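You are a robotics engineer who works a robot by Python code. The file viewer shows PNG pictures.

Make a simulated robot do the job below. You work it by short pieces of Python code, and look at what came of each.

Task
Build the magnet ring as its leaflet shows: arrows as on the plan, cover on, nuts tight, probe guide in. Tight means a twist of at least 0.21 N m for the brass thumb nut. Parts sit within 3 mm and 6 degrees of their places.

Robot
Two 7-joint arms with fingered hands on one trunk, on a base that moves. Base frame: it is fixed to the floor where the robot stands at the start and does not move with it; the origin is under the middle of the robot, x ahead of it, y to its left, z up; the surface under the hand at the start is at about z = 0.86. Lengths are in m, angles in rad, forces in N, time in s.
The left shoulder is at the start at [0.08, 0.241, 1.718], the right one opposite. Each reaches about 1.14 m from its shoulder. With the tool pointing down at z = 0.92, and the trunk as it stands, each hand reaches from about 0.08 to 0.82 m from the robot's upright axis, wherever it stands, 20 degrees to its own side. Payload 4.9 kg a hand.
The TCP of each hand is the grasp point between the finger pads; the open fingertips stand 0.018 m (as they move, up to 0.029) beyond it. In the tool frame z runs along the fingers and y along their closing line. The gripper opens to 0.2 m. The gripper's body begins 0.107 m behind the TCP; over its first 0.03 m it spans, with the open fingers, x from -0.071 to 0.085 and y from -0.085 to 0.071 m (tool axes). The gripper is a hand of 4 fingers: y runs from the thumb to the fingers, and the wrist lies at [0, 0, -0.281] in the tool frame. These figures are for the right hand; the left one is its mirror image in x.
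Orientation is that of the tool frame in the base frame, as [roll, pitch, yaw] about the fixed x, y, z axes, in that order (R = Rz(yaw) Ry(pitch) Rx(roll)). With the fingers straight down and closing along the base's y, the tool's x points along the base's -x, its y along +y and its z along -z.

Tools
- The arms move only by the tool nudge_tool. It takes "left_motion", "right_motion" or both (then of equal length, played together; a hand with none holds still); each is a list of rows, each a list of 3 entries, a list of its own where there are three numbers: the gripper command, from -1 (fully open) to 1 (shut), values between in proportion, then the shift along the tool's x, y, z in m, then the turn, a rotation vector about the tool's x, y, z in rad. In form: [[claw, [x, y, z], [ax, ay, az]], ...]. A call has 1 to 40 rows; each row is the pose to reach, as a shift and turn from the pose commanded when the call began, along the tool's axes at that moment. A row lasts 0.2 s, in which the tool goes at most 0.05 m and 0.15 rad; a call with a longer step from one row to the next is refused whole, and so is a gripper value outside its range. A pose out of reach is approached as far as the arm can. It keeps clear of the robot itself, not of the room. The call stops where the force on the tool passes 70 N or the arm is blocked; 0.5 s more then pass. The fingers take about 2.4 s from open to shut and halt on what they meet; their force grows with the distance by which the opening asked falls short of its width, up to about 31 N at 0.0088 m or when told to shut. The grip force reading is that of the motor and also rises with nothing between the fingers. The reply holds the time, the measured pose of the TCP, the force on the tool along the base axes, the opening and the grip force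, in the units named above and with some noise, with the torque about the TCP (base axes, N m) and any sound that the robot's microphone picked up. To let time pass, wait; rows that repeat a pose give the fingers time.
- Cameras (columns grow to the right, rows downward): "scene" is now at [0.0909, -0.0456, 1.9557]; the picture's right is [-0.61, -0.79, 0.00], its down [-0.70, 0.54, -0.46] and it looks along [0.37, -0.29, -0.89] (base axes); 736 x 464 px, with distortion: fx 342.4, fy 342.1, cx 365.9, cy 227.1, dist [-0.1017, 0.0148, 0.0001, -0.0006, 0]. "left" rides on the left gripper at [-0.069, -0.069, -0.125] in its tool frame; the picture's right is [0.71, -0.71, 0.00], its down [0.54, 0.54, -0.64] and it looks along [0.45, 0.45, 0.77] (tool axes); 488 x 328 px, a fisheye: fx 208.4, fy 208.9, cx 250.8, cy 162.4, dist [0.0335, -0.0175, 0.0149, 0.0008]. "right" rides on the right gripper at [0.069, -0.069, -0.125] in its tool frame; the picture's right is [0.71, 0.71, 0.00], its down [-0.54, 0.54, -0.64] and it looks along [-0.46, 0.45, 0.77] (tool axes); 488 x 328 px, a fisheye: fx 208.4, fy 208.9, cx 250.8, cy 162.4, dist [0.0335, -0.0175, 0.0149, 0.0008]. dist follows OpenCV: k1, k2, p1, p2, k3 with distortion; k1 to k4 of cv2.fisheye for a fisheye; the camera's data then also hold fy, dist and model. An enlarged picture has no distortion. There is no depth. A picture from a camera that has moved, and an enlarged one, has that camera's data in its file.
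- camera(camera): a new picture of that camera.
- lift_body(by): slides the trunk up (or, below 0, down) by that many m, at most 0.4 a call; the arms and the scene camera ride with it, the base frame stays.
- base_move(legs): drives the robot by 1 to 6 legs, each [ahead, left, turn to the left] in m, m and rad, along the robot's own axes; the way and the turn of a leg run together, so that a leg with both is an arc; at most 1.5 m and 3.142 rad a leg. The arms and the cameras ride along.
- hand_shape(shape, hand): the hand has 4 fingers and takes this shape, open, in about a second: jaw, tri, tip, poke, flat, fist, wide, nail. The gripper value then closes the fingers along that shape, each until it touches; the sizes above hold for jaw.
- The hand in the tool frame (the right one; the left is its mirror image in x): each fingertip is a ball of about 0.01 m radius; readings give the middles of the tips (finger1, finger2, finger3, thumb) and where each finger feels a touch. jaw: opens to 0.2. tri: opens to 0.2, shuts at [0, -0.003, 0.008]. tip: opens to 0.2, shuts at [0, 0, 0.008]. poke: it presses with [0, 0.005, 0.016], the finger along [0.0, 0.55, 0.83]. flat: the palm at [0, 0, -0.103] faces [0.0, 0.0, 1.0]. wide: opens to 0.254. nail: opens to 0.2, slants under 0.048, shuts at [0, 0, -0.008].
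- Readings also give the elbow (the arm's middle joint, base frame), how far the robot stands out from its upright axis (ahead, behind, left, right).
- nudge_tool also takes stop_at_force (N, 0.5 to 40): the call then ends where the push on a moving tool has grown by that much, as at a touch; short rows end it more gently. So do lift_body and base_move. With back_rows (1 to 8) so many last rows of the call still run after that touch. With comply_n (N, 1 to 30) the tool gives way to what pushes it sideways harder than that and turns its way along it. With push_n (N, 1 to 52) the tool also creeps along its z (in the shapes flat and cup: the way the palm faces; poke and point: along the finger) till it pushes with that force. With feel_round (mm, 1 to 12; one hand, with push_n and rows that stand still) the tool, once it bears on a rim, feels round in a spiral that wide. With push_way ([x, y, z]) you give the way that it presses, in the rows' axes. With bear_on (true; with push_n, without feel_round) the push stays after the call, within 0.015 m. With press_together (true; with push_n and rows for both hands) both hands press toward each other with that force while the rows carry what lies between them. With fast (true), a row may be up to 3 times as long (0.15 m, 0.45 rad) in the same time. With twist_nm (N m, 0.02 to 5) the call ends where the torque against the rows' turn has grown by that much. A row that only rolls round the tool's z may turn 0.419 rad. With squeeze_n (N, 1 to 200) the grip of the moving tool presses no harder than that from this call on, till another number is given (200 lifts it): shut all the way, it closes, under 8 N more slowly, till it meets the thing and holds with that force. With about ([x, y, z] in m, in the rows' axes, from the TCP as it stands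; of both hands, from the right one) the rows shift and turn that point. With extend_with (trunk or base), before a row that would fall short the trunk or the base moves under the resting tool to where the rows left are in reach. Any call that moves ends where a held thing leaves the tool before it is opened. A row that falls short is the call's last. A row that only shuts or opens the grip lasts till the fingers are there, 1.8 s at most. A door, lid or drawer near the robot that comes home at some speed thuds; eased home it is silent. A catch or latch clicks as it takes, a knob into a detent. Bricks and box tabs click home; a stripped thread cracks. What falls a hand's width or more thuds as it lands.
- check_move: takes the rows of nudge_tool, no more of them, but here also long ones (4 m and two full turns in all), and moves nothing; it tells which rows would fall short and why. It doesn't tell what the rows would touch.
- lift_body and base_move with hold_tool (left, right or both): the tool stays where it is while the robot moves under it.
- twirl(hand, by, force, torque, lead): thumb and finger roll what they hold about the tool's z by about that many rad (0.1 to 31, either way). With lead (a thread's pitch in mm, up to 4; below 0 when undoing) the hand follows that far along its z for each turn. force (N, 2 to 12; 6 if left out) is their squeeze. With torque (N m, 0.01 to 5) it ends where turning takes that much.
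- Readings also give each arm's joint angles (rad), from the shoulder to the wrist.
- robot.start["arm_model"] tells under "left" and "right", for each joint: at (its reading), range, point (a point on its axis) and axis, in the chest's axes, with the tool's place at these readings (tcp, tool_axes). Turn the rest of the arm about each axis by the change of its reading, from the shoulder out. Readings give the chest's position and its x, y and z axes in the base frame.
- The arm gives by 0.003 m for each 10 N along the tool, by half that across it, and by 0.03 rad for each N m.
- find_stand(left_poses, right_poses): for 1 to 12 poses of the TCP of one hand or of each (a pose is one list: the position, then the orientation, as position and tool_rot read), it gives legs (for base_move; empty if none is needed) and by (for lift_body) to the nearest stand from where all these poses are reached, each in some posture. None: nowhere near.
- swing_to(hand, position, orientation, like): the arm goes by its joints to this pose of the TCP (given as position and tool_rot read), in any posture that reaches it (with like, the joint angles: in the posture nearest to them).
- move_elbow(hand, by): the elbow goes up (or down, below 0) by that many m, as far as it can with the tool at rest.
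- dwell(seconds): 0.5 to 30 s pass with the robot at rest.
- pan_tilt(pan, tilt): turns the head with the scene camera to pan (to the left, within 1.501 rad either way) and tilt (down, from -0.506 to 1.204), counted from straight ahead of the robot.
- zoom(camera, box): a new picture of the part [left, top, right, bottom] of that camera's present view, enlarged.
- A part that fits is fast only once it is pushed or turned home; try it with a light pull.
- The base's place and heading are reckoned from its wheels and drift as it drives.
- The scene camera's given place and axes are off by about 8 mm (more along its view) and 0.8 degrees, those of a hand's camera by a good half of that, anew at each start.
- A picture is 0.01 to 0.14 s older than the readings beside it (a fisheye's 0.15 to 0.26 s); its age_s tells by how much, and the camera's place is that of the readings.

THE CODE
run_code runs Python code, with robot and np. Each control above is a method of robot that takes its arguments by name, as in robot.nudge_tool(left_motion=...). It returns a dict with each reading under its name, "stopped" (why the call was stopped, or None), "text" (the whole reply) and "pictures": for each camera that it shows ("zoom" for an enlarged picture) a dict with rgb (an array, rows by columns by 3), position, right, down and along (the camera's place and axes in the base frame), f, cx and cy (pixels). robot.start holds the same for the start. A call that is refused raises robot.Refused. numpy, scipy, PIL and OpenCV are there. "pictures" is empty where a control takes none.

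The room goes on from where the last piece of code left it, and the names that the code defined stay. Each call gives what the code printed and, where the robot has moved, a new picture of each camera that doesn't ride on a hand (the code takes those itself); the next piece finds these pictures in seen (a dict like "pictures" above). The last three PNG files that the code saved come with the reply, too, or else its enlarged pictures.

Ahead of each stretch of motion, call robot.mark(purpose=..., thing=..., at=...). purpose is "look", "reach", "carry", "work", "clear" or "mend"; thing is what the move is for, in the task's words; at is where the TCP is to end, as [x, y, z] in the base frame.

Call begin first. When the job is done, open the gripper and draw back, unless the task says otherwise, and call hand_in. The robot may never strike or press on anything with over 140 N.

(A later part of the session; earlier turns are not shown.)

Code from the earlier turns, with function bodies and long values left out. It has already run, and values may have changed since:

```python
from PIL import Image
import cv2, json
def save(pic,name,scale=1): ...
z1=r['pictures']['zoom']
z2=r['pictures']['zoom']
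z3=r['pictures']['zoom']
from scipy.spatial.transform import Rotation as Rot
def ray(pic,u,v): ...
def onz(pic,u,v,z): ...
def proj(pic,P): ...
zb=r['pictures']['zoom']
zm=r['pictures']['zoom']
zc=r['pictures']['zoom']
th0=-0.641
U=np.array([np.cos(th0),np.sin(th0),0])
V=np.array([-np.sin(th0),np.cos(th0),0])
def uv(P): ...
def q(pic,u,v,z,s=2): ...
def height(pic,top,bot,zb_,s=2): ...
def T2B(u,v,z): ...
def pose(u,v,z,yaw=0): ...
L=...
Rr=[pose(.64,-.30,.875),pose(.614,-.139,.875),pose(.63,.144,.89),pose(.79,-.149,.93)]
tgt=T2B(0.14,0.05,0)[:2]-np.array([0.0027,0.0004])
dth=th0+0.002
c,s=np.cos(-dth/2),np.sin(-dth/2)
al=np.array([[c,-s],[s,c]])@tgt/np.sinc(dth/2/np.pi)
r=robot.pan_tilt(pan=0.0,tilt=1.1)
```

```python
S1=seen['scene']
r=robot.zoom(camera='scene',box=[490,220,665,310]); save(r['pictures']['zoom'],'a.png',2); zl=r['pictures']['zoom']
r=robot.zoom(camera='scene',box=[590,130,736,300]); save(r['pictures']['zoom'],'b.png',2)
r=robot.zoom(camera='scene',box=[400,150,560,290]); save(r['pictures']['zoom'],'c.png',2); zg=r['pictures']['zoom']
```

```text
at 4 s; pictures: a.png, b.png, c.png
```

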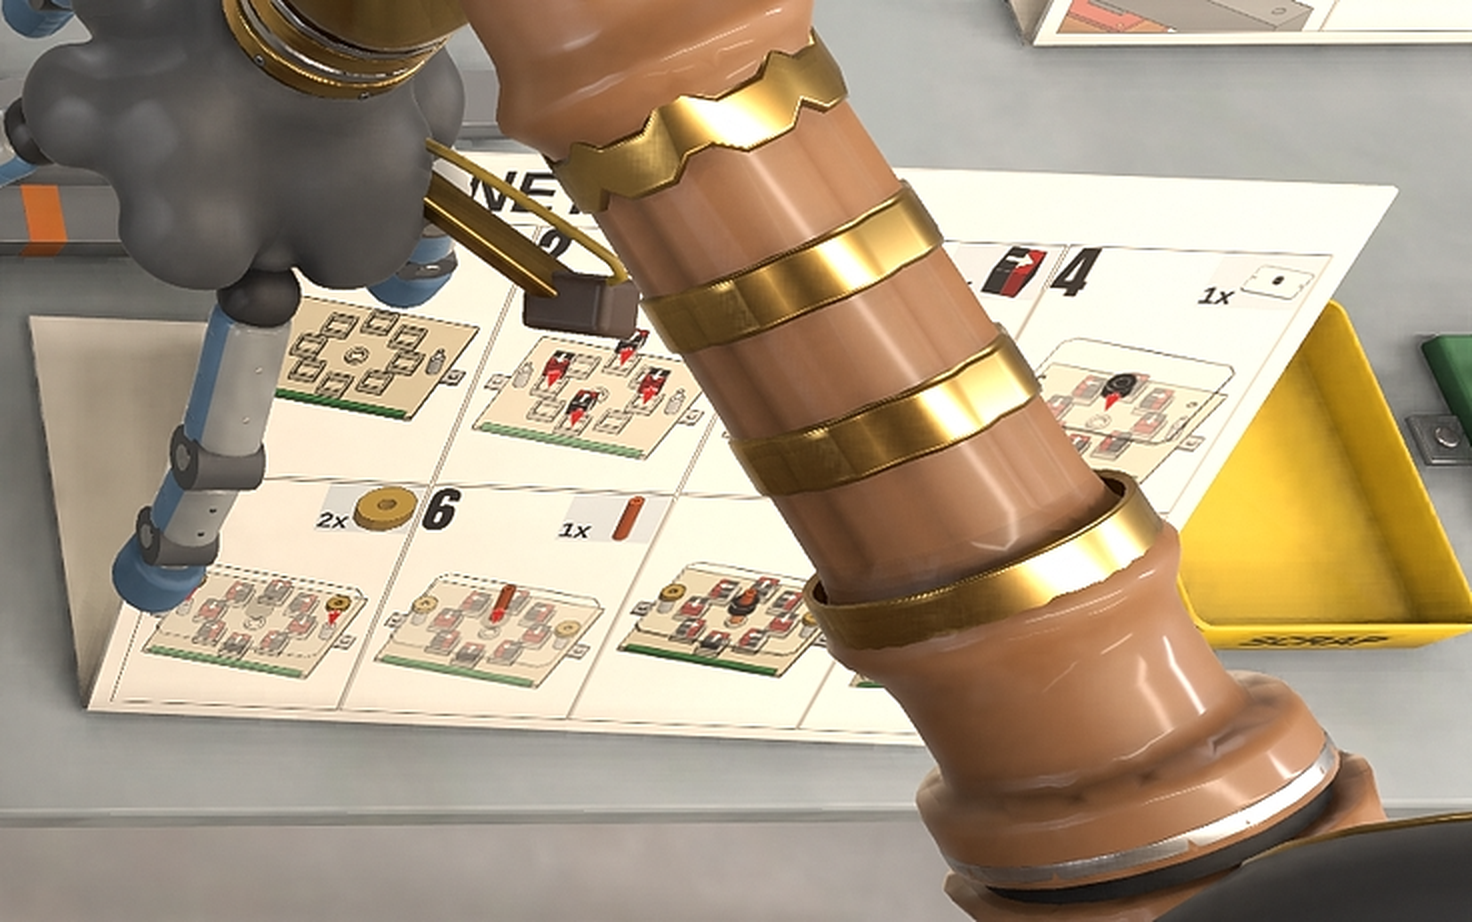

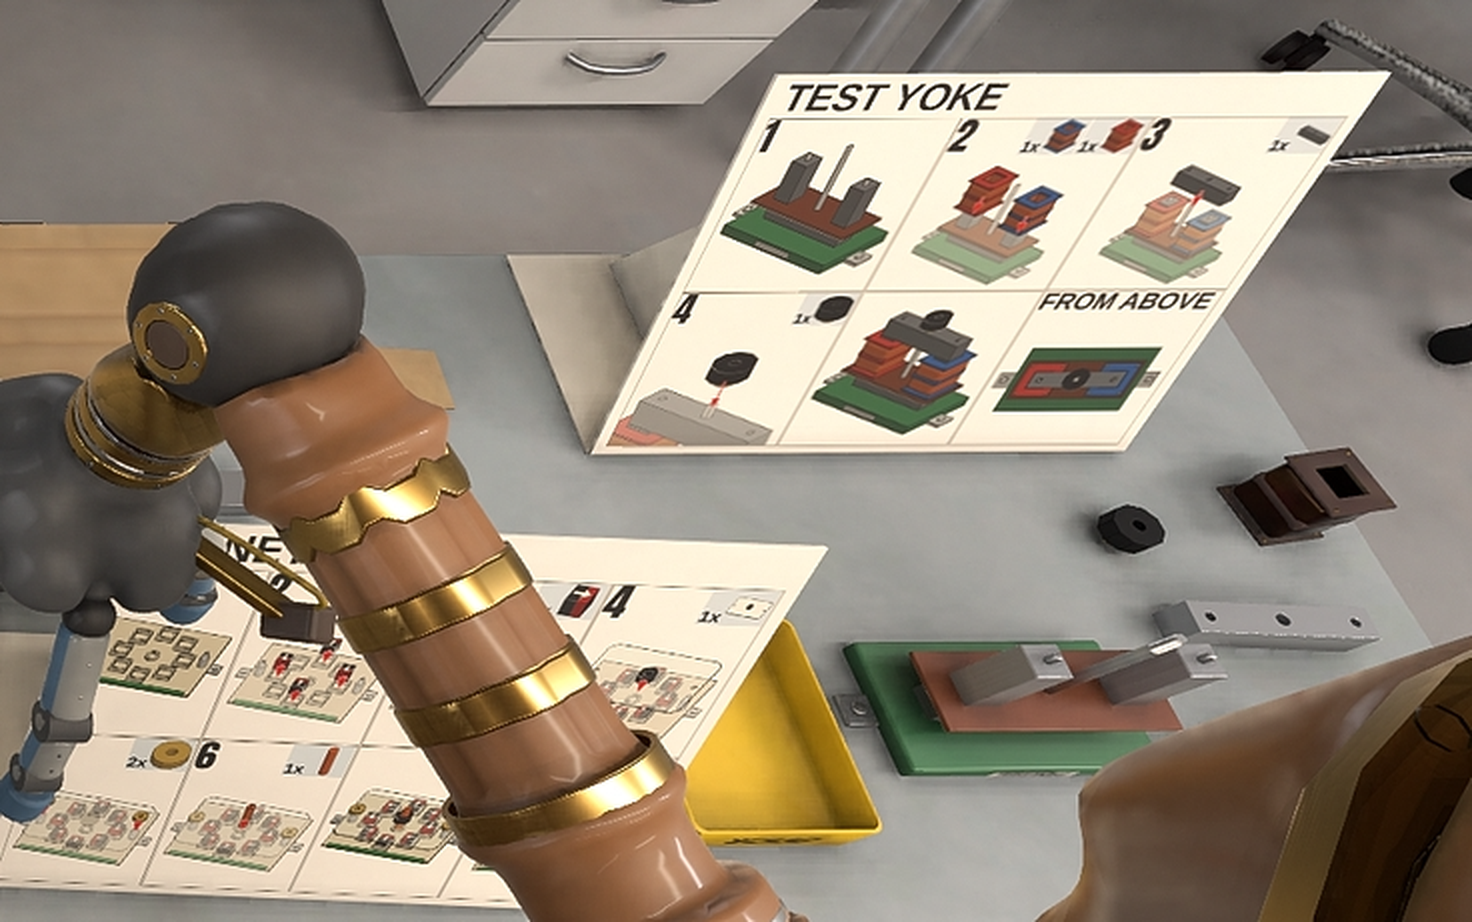

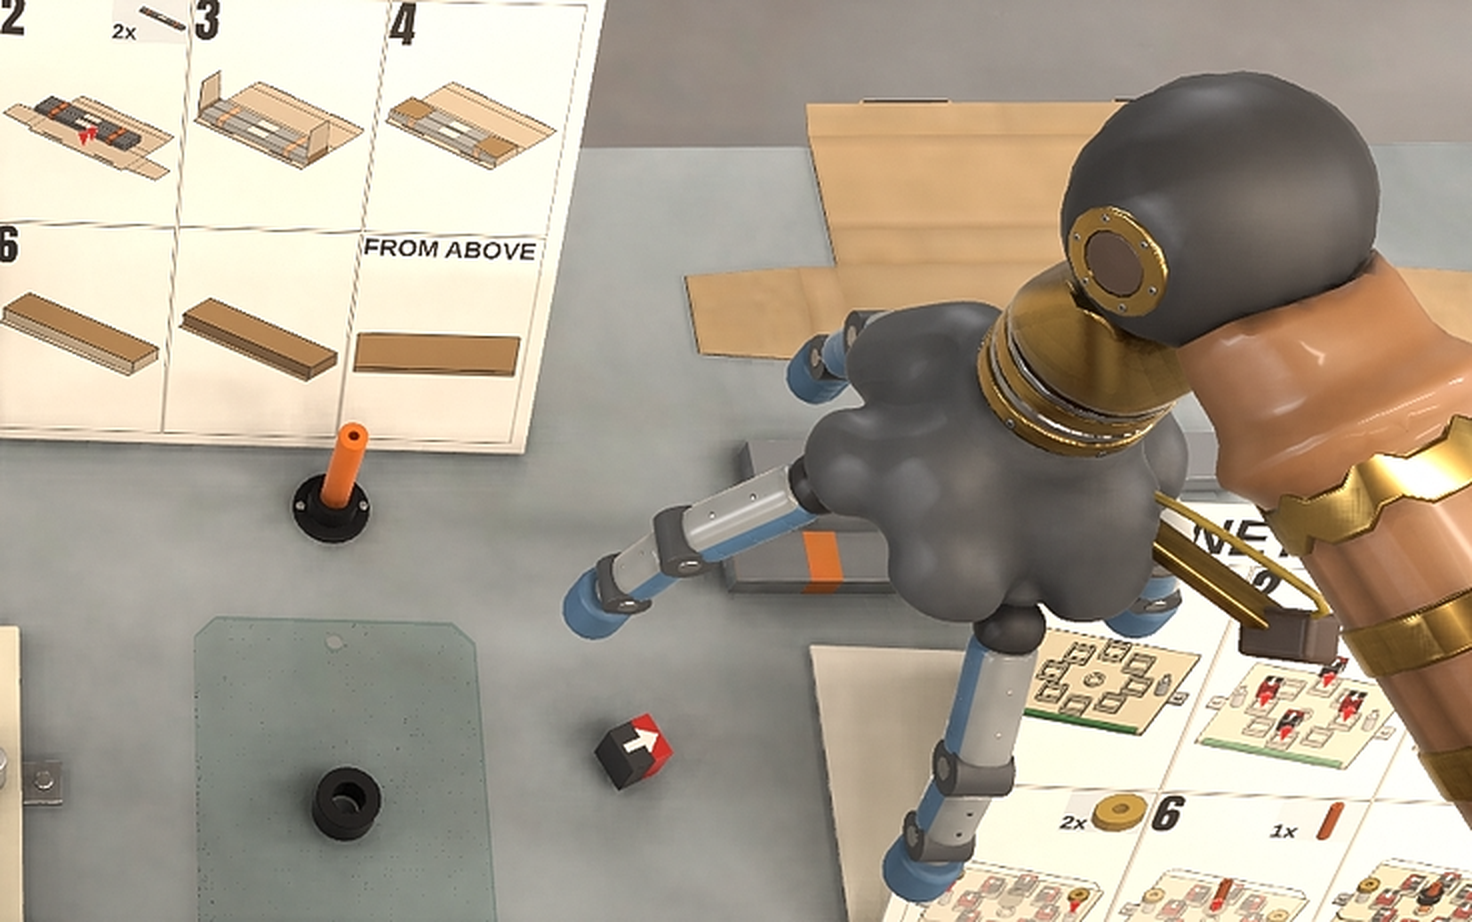

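```python
r=robot.zoom(camera='scene',box=[515,240,585,282]); save(r['pictures']['zoom'],'a.png',2)
r=robot.zoom(camera='scene',box=[498,268,598,308]); save(r['pictures']['zoom'],'b.png',2)
r=robot.camera(camera='left'); save(r['pictures']['left'],'c.png',2); L1=r['pictures']['left']; print(r['text'])
```

```text
taken
at 4 s; pictures: a.png, b.png, c.png
```

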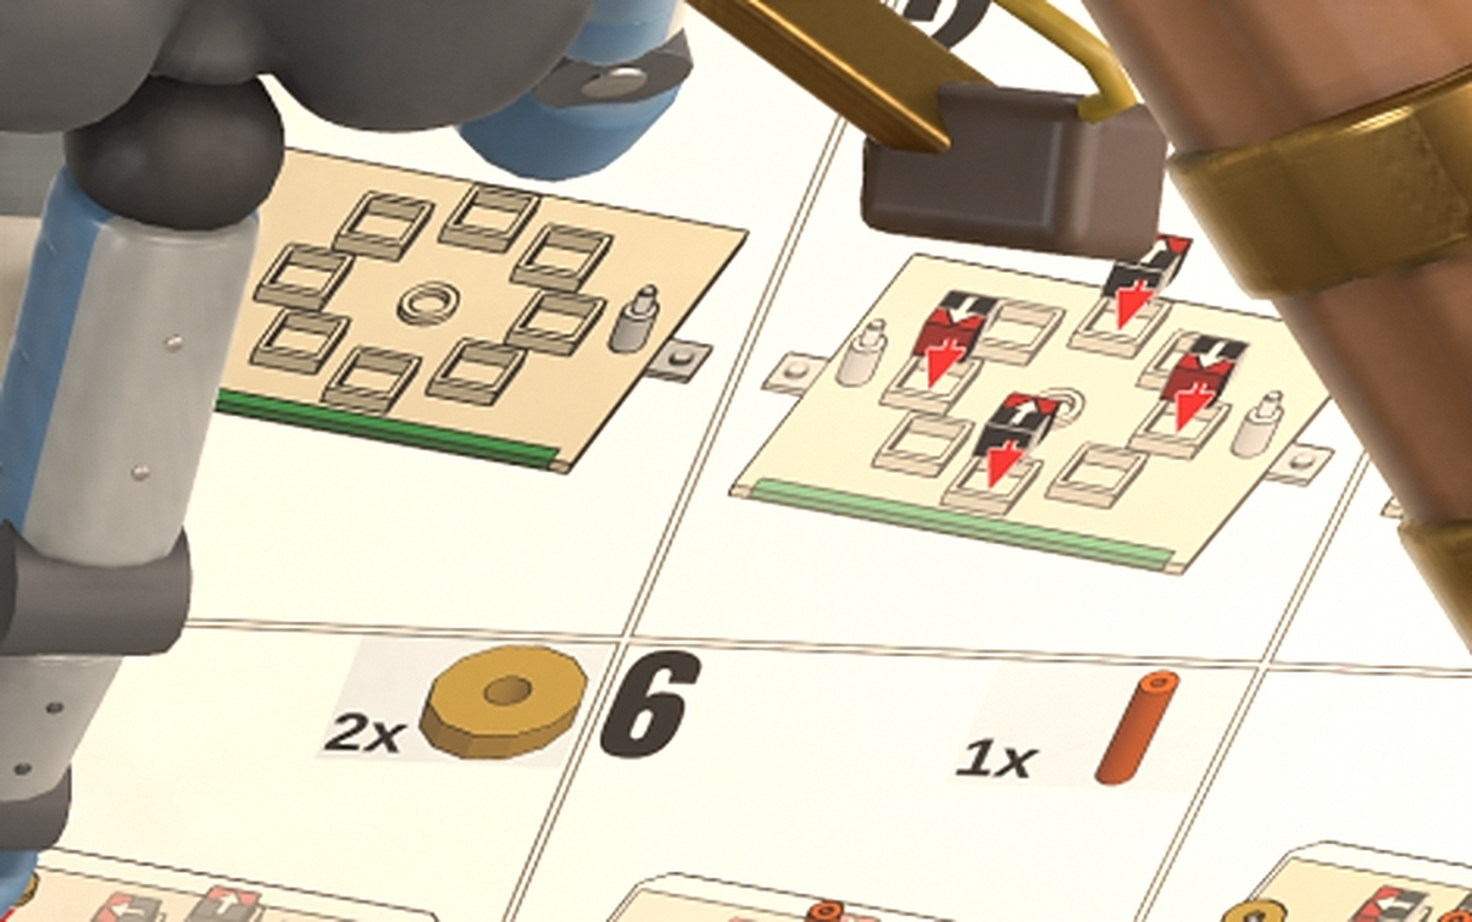

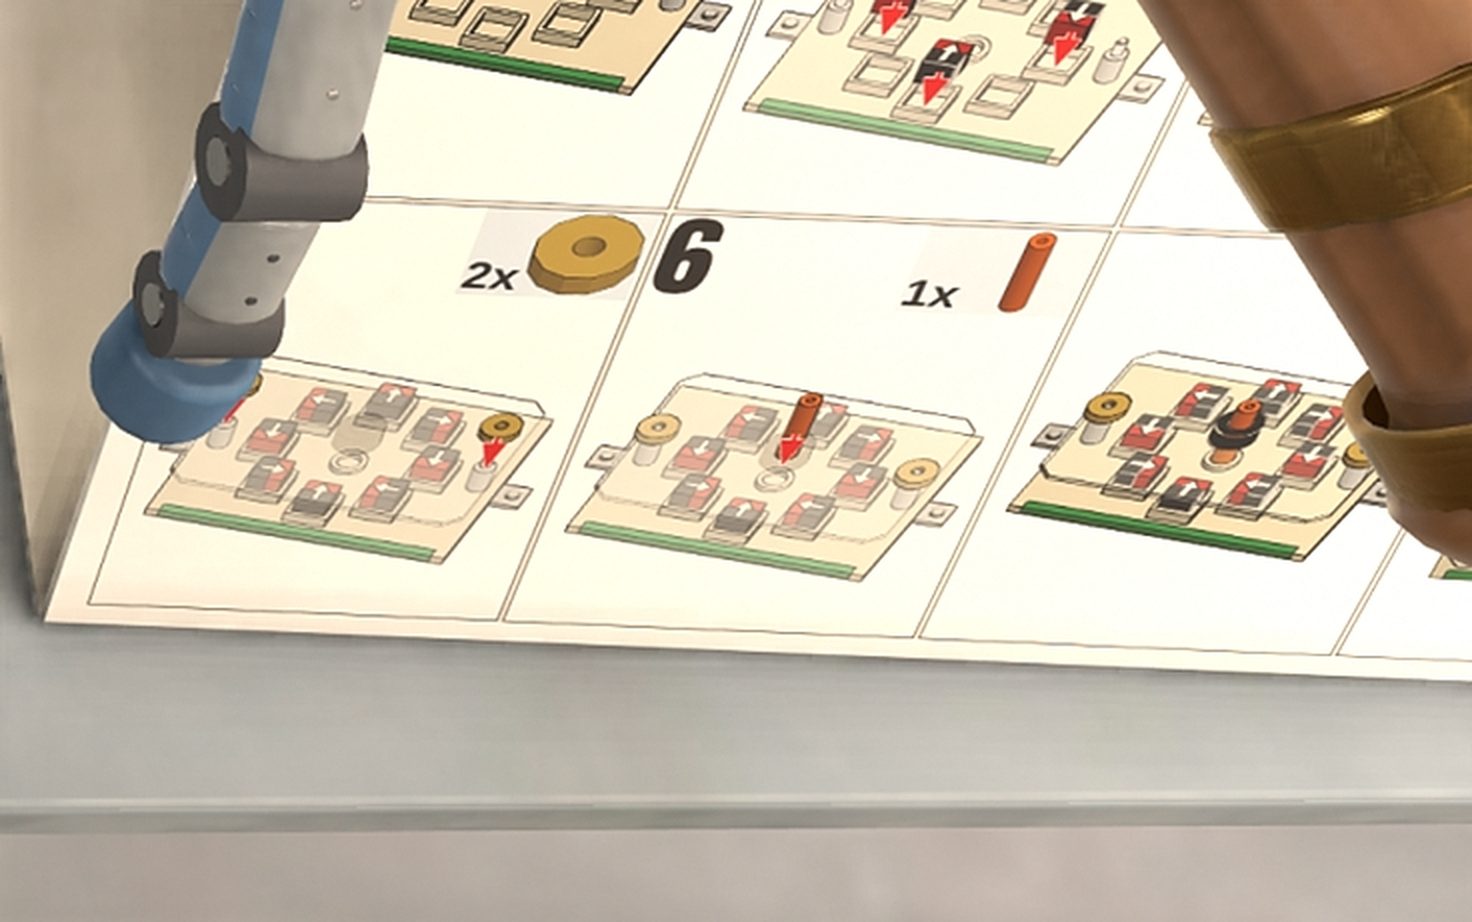

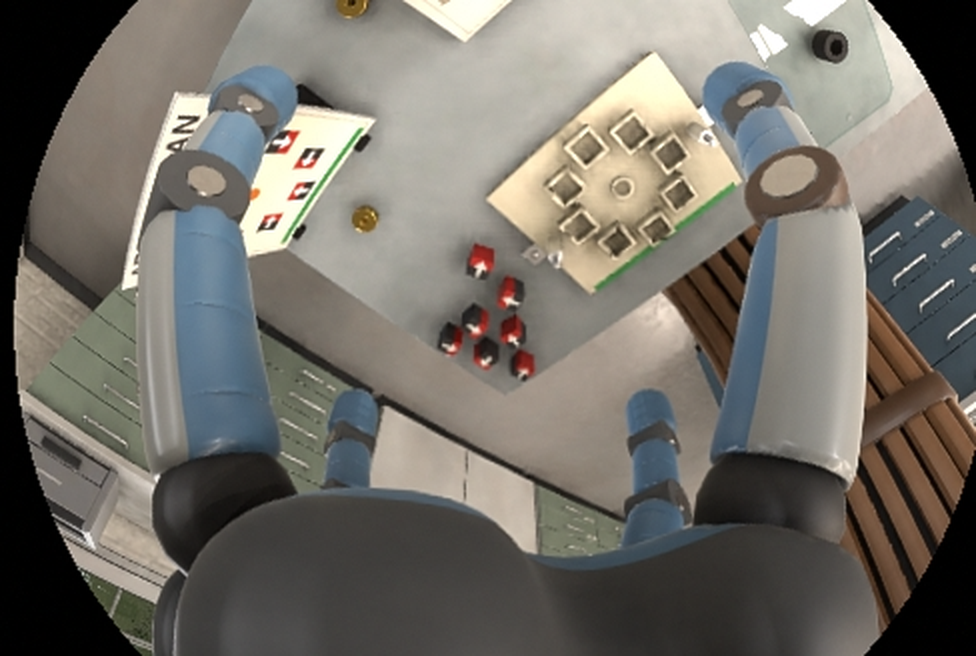

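```python
for i in range(3):
    p_=robot.camera(camera='left')['pictures']['left']; print(p_['position'],p_['along'])
r=robot.zoom(camera='left',box=[240,45,380,150]); Lr1=r['pictures']['zoom']; save(Lr1,'a.png',2); print({k:v for k,v in Lr1.items() if k!='rgb'},Lr1['rgb'].shape)
r=robot.zoom(camera='left',box=[190,115,300,195]); Lm1=r['pictures']['zoom']; save(Lm1,'b.png',2); print({k:v for k,v in Lm1.items() if k!='rgb'})
r=robot.zoom(camera='scene',box=[292,238,384,302]); Sr1=r['pictures']['zoom']; save(Sr1,'c.png',2); print({k:v for k,v in Sr1.items() if k!='rgb'})
```

```text
[ 0.7342 -0.4016  1.2795] [-0.0909  0.6382 -0.7645]
[ 0.7342 -0.4016  1.2795] [-0.0909  0.6382 -0.7645]
[ 0.7342 -0.4016  1.2795] [-0.0909  0.6382 -0.7645]
{'position': array([ 0.7342, -0.4016,  1.2795]), 'right': array([-0.99  , -0.1412, -0.0002]), 'down': array([-0.1081,  0.7567,  0.6447]), 'along': array([-0.0909,  0.6382, -0.7645]), 'f': 572.0, 'cx': 32.6, 'cy': 467.2, 'age_s': 0.216} (488, 488, 3)
{'position': array([ 0.7342, -0.4016,  1.2795]), 'right': array([-0.99  , -0.1412, -0.0002]), 'down': array([-0.1081,  0.7567,  0.6447]), 'along': array([-0.0909,  0.6382, -0.7645]), 'f': 889.4, 'cx': 270.6, 'cy': 277.3, 'age_s': 0.216}
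{'position': array([ 0.2216, -0.1089,  1.9547]), 'right': array([-0.602 , -0.7985, -0.0014]), 'down': array([-0.7124,  0.5379, -0.4507]), 'along': array([ 0.3606, -0.2703, -0.8927]), 'f': 2440.1, 'cx': 568.8, 'cy': -78.2, 'age_s': 0.093}
at 4 s; pictures: a.png, b.png, c.png
```

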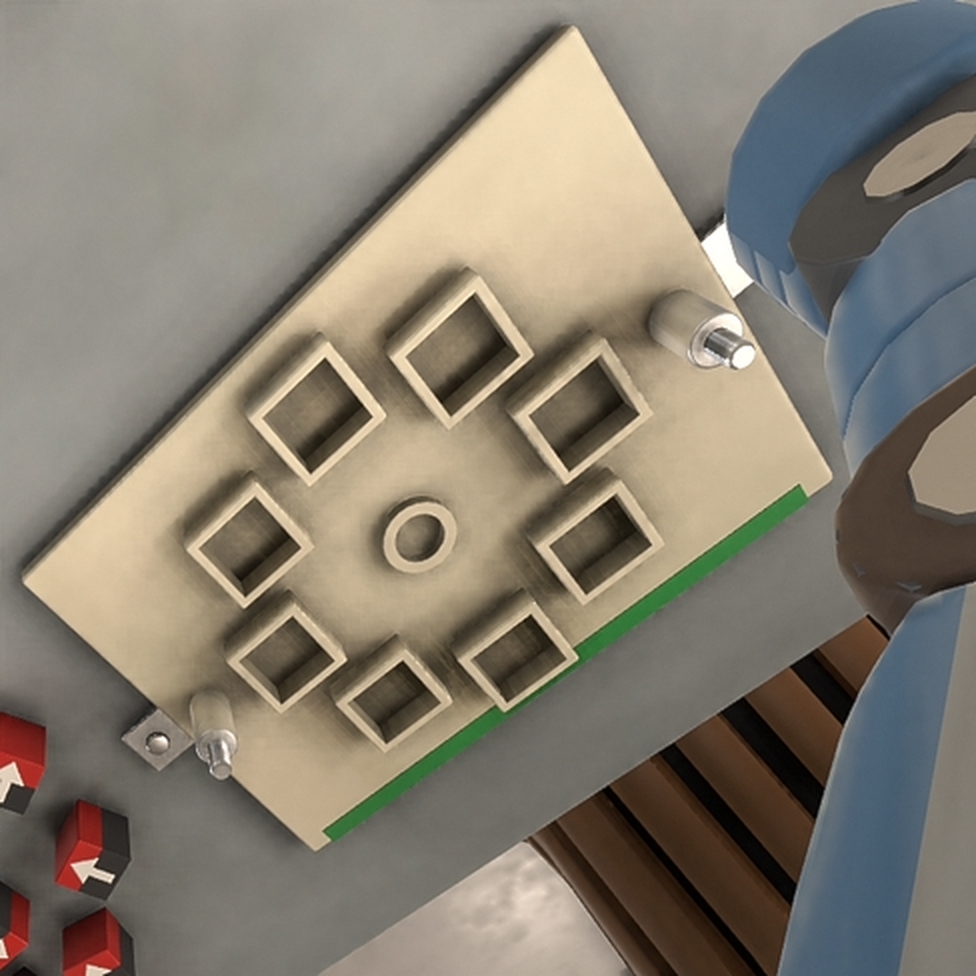

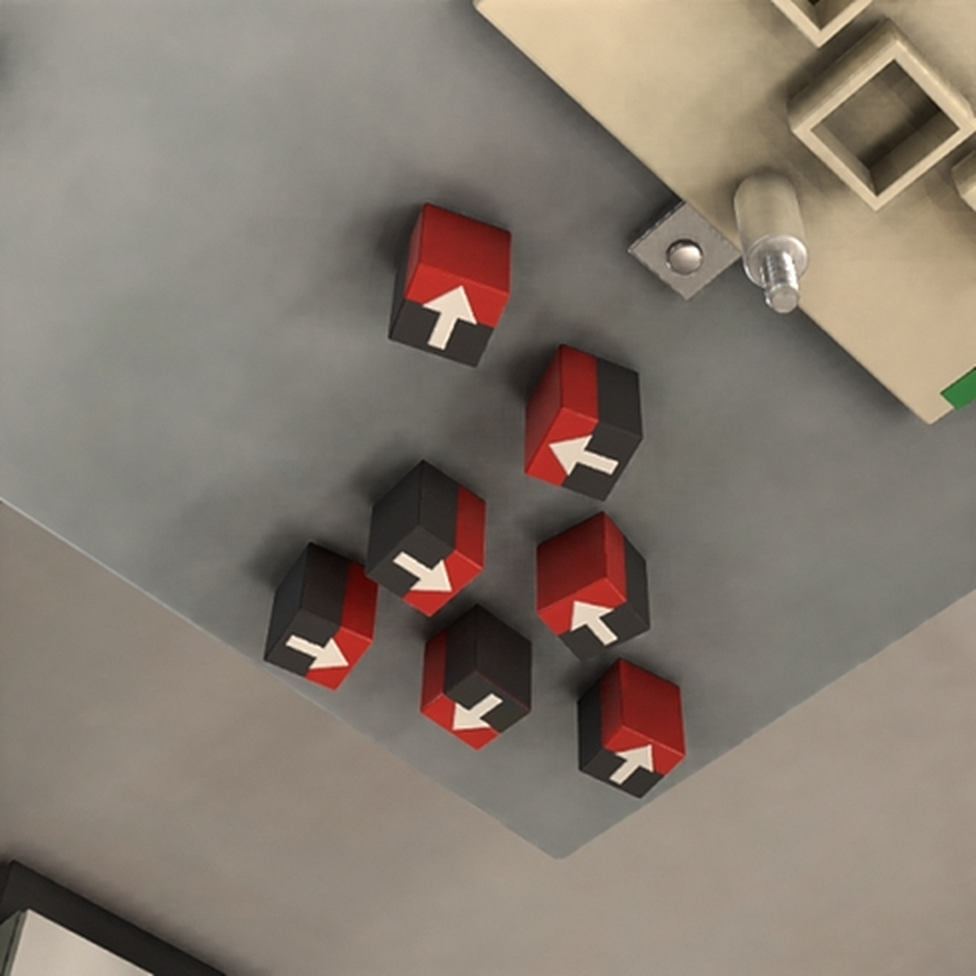

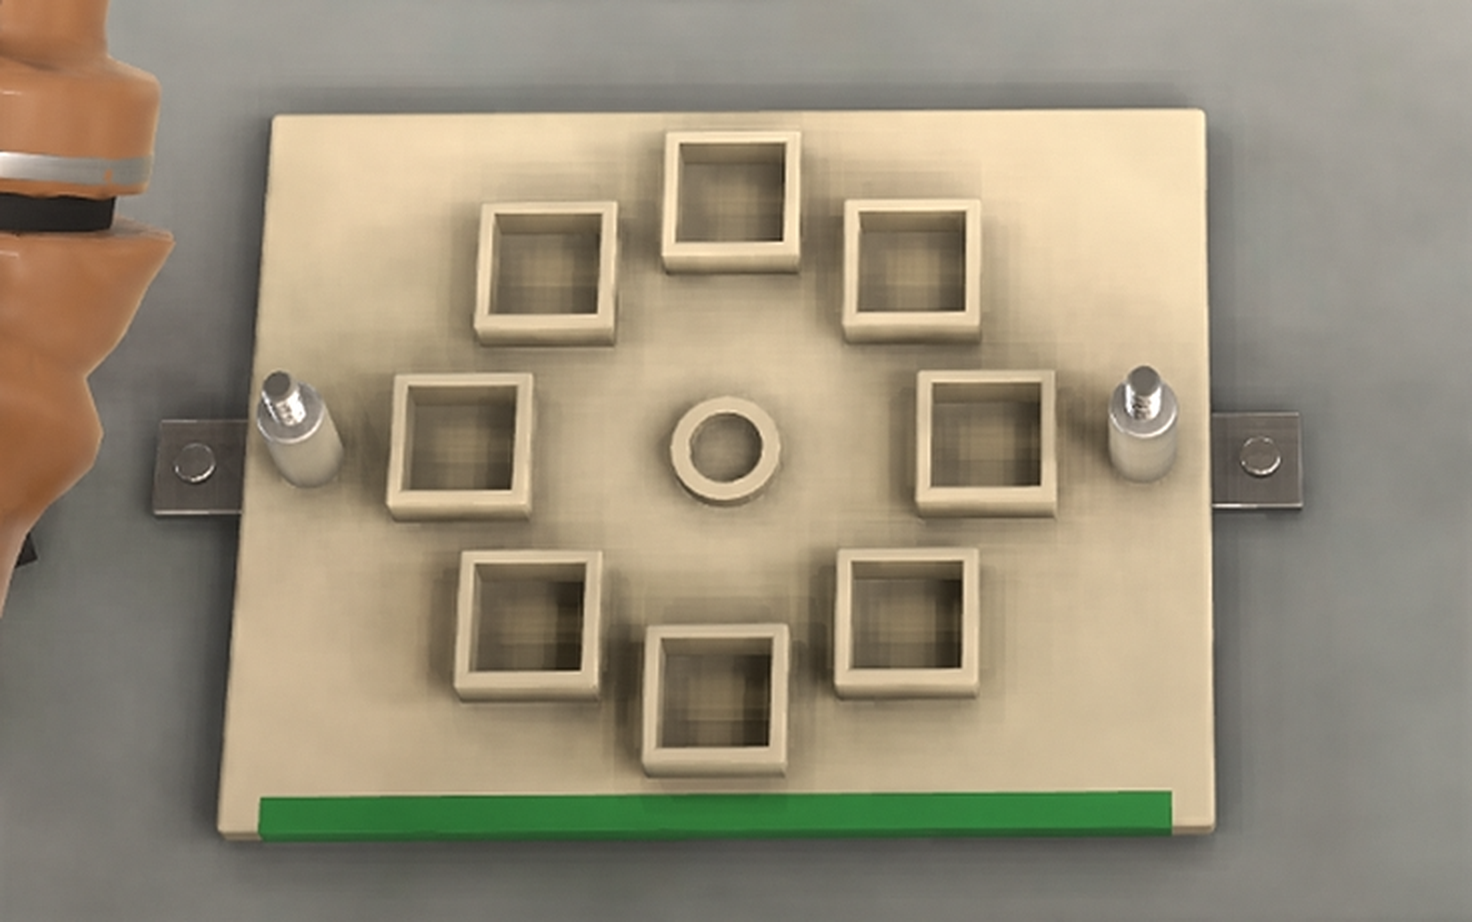

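```python
from scipy.optimize import least_squares
from scipy.ndimage import map_coordinates, gaussian_filter
RT=np.array([U,V,[0,0,1.]])   # base -> table
def camT(pic):
    "nominal camera pose in the table frame: R (cols right,down,along), position"
    R=np.array([pic['right'],pic['down'],pic['along']]).T
    uu,_,vt=np.linalg.svd(R); R=uu@vt
    return RT@R, RT@np.array(pic['position'])
def corr(pic,d):
    R,p=camT(pic); return R@Rot.from_rotvec(d[3:6]).as_matrix(), p+R@d[:3]
def pj(pic,cam,P):
    R,p=cam; Q=(np.atleast_2d(P)-p)@R
    return np.c_[Q[:,0]/Q[:,2]*pic['f']+pic['cx'],Q[:,1]/Q[:,2]*pic['f']+pic['cy']]
def bp(pic,cam,u,v,z,s=2):
    R,p=cam; u=(u+.5)/s-.5; v=(v+.5)/s-.5
    d=R@np.array([(u-pic['cx'])/pic['f'],(v-pic['cy'])/pic['f'],1]); return p+d*(z-p[2])/d[2]
def Rz(a): return np.array([[np.cos(a),-np.sin(a),0],[np.sin(a),np.cos(a),0],[0,0,1.]])
PK=dict(N=0,NW=1,W=2,SW=3,S=4,SE=5,E=6,NE=7)
def pk(name,R): a=PK[name]*np.pi/4; return np.array([R*np.cos(a),R*np.sin(a),0])
def square(c,a,b=None):
    b=a if b is None else b
    C=[c+np.array([sx*a,sy*b,0]) for sx,sy in [(1,1),(-1,1),(-1,-1),(1,-1)]]  # ccw from above
    return [(C[i],C[(i+1)%4]) for i in range(4)]
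def gray(pic,ch=None):
    g=np.asarray(pic['rgb']).astype(float); return gaussian_filter(g,(0.6,0.6,0))
def find_edges(pic,cam,segs,pols,win=4,n=7,lo=.2,hi=.8,minc=6,mask=None,color=False):
    "segs: list of (A,B) table frame. pol +1: brighter on the right of A->B seen from above (outside of ccw), -1 inverse, 0 any"
    g=gray(pic); H,W=g.shape[:2]; out=[]
    for i,((A,B),pol) in enumerate(zip(segs,pols)):
        if pol is None: continue
        a,b=pj(pic,cam,np.array([A,B])); t=b-a; L=np.linalg.norm(t)
        if L<3: continue
        t/=L; nn=np.array([-t[1],t[0]])
        for s_ in np.linspace(lo,hi,n):
            c=pj(pic,cam,A+(B-A)*s_)[0]
            if not(win+2<c[0]<W-win-3 and win+2<c[1]<H-win-3): continue
            if mask is not None and mask[int(c[1]),int(c[0])]: continue
            ks=np.arange(-win-1,win+1.01,.25)
            pr=np.mean([[map_coordinates(g[...,ch],[c[1]+ks*nn[1]+e*t[1],c[0]+ks*nn[0]+e*t[0]],order=1,mode='nearest') for ch in range(3)] for e in(-1,0,1)],0)
            d=(pr[:,4:]-pr[:,:-4]); kk=ks[2:-2]
            d=np.linalg.norm(d,axis=0)/1.732 if pol==0 else d.mean(0)*pol
            j=np.argmax(d)
            if d[j]<minc or j<2 or j>len(d)-3: continue
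            w=np.clip(d[max(j-4,0):j+5]-0.6*d[j],0,None); k=(w*kk[max(j-4,0):j+5]).sum()/w.sum()
            out.append((i,c[0]+k*nn[0],c[1]+k*nn[1]))
    return np.array(out).reshape(-1,3)
def edge_res(pic,cam,segs,E):
    S=np.array(segs); a=pj(pic,cam,S[:,0]); b=pj(pic,cam,S[:,1]); i=E[:,0].astype(int)
    t=(b-a)[i]; t/=np.linalg.norm(t,axis=1)[:,None]; e=E[:,1:]-a[i]
    return -t[:,1]*e[:,0]+t[:,0]*e[:,1]
def draw(pic,cam,segs,name,E=None,s=2,pts=None):
    im=cv2.resize(np.ascontiguousarray(np.asarray(pic['rgb']).astype(np.uint8)),None,fx=s,fy=s,interpolation=cv2.INTER_CUBIC)
    for A,B in segs:
        a,b=(pj(pic,cam,np.array([A,B]))+.5)*s-.5
        if np.abs(np.r_[a,b]).max()<2e4: cv2.line(im,tuple(int(x*16) for x in a),tuple(int(x*16) for x in b),(0,255,255),1,cv2.LINE_AA,4)
    if E is not None:
        for _,x,y in E: cv2.circle(im,(int(((x+.5)*s-.5)*16),int(((y+.5)*s-.5)*16)),24,(255,0,255),-1,cv2.LINE_AA,4)
    Image.fromarray(im).save(name)
def ring_local(g):
    R,a,h,pu,pv=g; segs=[];pols=[]
    for n in PK: segs+=square(pk(n,R),a); pols+=[1]*4
    segs+=square(np.array([0,0,-h]),pu,pv); pols+=[-1]*4
    return segs,pols
def place(segs,ps): 
    R=Rz(ps[3]); return [(R@A+ps[:3],R@B+ps[:3]) for A,B in segs]
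Z6=np.zeros(6)
for pic,pts in [(Sr1,[(731,193),(718,697),(460,437),(986,433)]),(Lr1,[(316,411),(590,541),(285,658),(580,409),(247,544),(460,353)])]:
    print(np.array([bp(pic,corr(pic,Z6),*p_,0.878) for p_ in pts]))
```

```text
[[0.6936 0.1416 0.878 ]
 [0.5699 0.1405 0.878 ]
 [0.6325 0.2027 0.878 ]
 [0.6328 0.0802 0.878 ]]
[[0.6912 0.1379 0.878 ]
 [0.5869 0.0958 0.878 ]
 [0.628  0.2004 0.878 ]
 [0.6298 0.0759 0.878 ]
 [0.6726 0.1825 0.878 ]
 [0.6726 0.0946 0.878 ]]
at 4 s; pictures: none, as the robot has not moved
```

```python
g=np.array([0.062,0.013,0.012,0.0885,0.114])
views=[(Sr1,np.array([0.632,0.1413,0.878,0.])),(Lr1,np.array([0.6292,0.1383,0.878,-0.012]))]
ps0=np.array([0.632,0.1413,0.878,0.])
# each view: own ring pose (6 dof through camera corr)
x=np.r_[g[1:],np.zeros(12)]
def unpack(x): return np.r_[0.062,x[:4]],x[4:].reshape(-1,6)
for win in (6,4,2,2):
    g,D=unpack(x); segs,pols=ring_local(g)
    Es=[find_edges(pic,corr(pic,d),place(segs,ps),pols,win=win) for (pic,ps),d in zip(views,D)]
    def f(x):
        g,D=unpack(x); segs,_=ring_local(g)
        return np.concatenate([edge_res(pic,corr(pic,d),place(segs,ps),E) for (pic,ps),d,E in zip(views,D,Es)]+[D.ravel()*2])
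    s_=least_squares(f,x,loss='soft_l1',f_scale=.3,x_scale=1e-3); x=s_.x
    print(win,[len(E) for E in Es],np.median(np.abs(s_.fun)),x)
g,D=unpack(x); segs,pols=ring_local(g)
for (pic,ps),d,E,n in zip(views,D,Es,['a.png','b.png']): draw(pic,corr(pic,d),place(segs,ps),n,E)
```

```text
6 [251, 249] 0.05568452769451693 [ 0.013   0.0159  0.0898  0.1149 -0.0013 -0.0071 -0.012  -0.0053  0.0024  0.0007  0.0031 -0.0054 -0.0006 -0.0039 -0.0136  0.0128]
4 [251, 243] 0.050278579557467895 [ 0.013   0.0157  0.0898  0.1149 -0.0011 -0.0058 -0.012  -0.0042  0.0022  0.0009  0.0035 -0.0051 -0.0006 -0.0034 -0.0144  0.0123]
2 [251, 244] 0.04959958373891238 [ 0.013   0.0157  0.0898  0.1149 -0.0011 -0.0058 -0.012  -0.0042  0.0022  0.0009  0.0036 -0.0052 -0.0007 -0.0036 -0.0146  0.0122]
2 [251, 244] 0.049394324798564204 [ 0.013   0.0157  0.0898  0.1149 -0.0012 -0.0058 -0.012  -0.0042  0.0023  0.0009  0.0035 -0.0052 -0.0007 -0.0035 -0.0146  0.0122]
at 4 s; pictures: a.png, b.png
```

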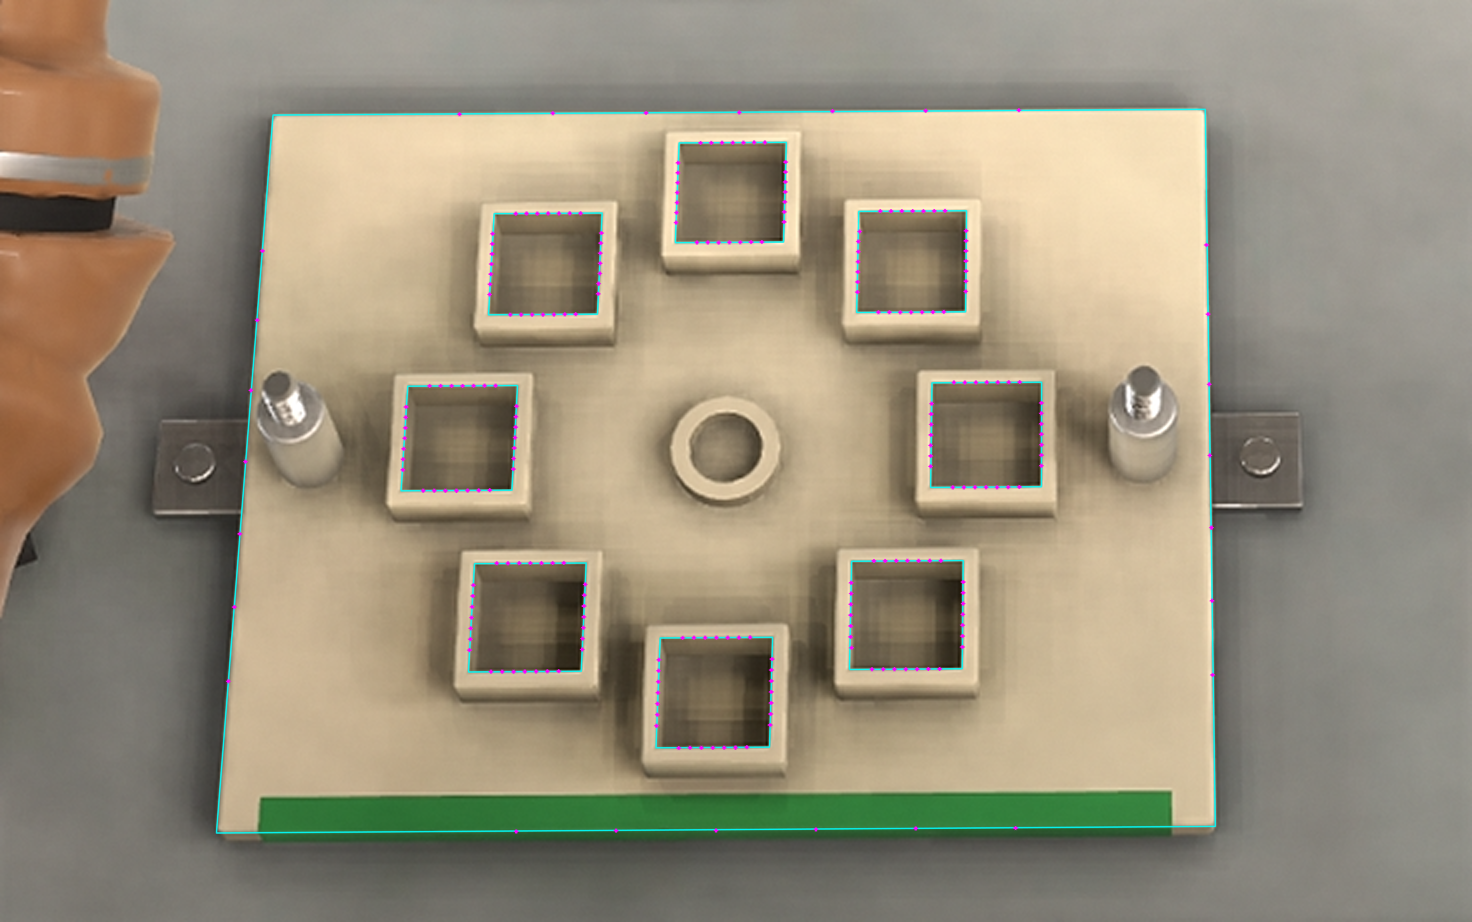

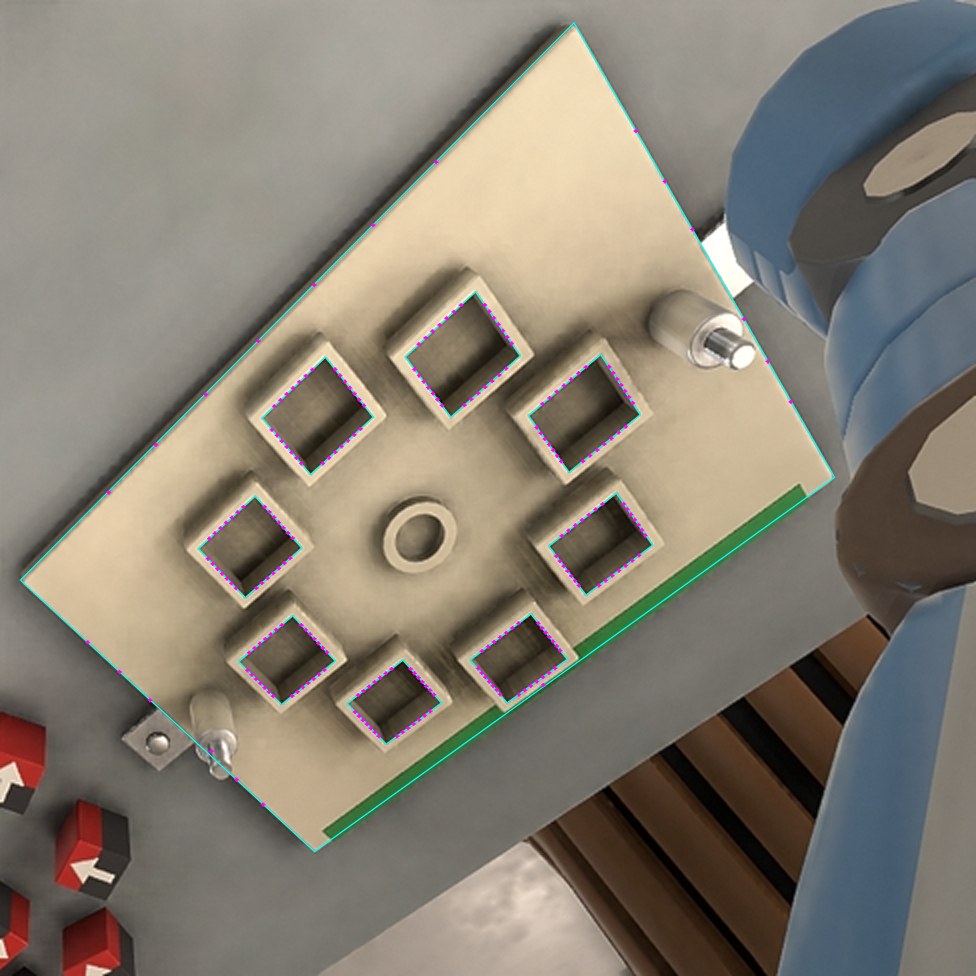

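```python
G=np.array([0.062,0.013,0.0157,0.0898,0.1149])
RS,RP=ring_local(G)
def fit_cam(pic,ps,d0=Z6,wins=(6,4,2,2),segs=None,pols=None,mask=None):
    segs=place(RS if segs is None else segs,ps); pols=RP if pols is None else pols; d=d0.copy()
    for win in wins:
        E=find_edges(pic,corr(pic,d),segs,pols,win=win,mask=mask)
        s_=least_squares(lambda d:np.r_[edge_res(pic,corr(pic,d),segs,E),d*2],d,loss='soft_l1',f_scale=.2,x_scale=1e-3); d=s_.x
    return d,E,np.median(np.abs(s_.fun))
PS=np.array([0.6292,0.1383,0.882,-0.008])
dL,E,m=fit_cam(Lr1,PS,wins=(8,6,4,2,2)); print(dL,m)
PSb=np.array([0.6297,0.1441,0.878,-0.004])
db,E,m=fit_cam(zb,PSb,wins=(8,6,4,2,2)); print(db,m)
def rel(cam,psA,psB):
    "camera known against ring pose psA -> same camera against ring pose psB"
    R,p=cam; Q=Rz(psB[3]-psA[3]); return Q@R,Q@(p-psA[:3])+psB[:3]
camZm=rel(corr(zm,db),PSb,PS); camLm=corr(Lm1,dL)
def tri(obs):
    A=np.zeros((3,3));b=np.zeros(3)
    for pic,cam,u,v in obs:
        d=bp(pic,cam,u,v,0)-cam[1]; d/=np.linalg.norm(d); M=np.eye(3)-np.outer(d,d); A+=M;b+=M@cam[1]
    return np.linalg.solve(A,b)
# m4 corners
for a,b in [((969,104),(408,263)),((993,181),(508,292)),((903,214),(475,366)),((878,139),(388,337)),((1022,235),(511,232))]:
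    print(tri([(zm,camZm,*a),(Lm1,camLm,*b)]))
fl=[s for n in PK for s in square(pk(n,.062)+[0,0,-.0157],.013)]+[s for n in PK for s in square(pk(n,.062),.0165)]+[s for n in PK for s in square(pk(n,.062)+[0,0,-.0157],.0165)]
draw(zb,corr(zb,db),place(fl,PSb),'a.png')
draw(Lr1,corr(Lr1,dL),place(fl,PS),'b.png')
```

```text
[ 0.0029 -0.0021 -0.0035 -0.0034 -0.012   0.0091] 0.04576200982592615
[-0.0081 -0.0028 -0.012  -0.0034  0.0083  0.0107] 0.06691414288124964
[0.6905 0.3055 0.8881]
[0.6668 0.2957 0.8887]
[0.6577 0.3178 0.8895]
[0.6801 0.3266 0.8892]
[0.6666 0.2949 0.8585]
at 4 s; pictures: a.png, b.png
```

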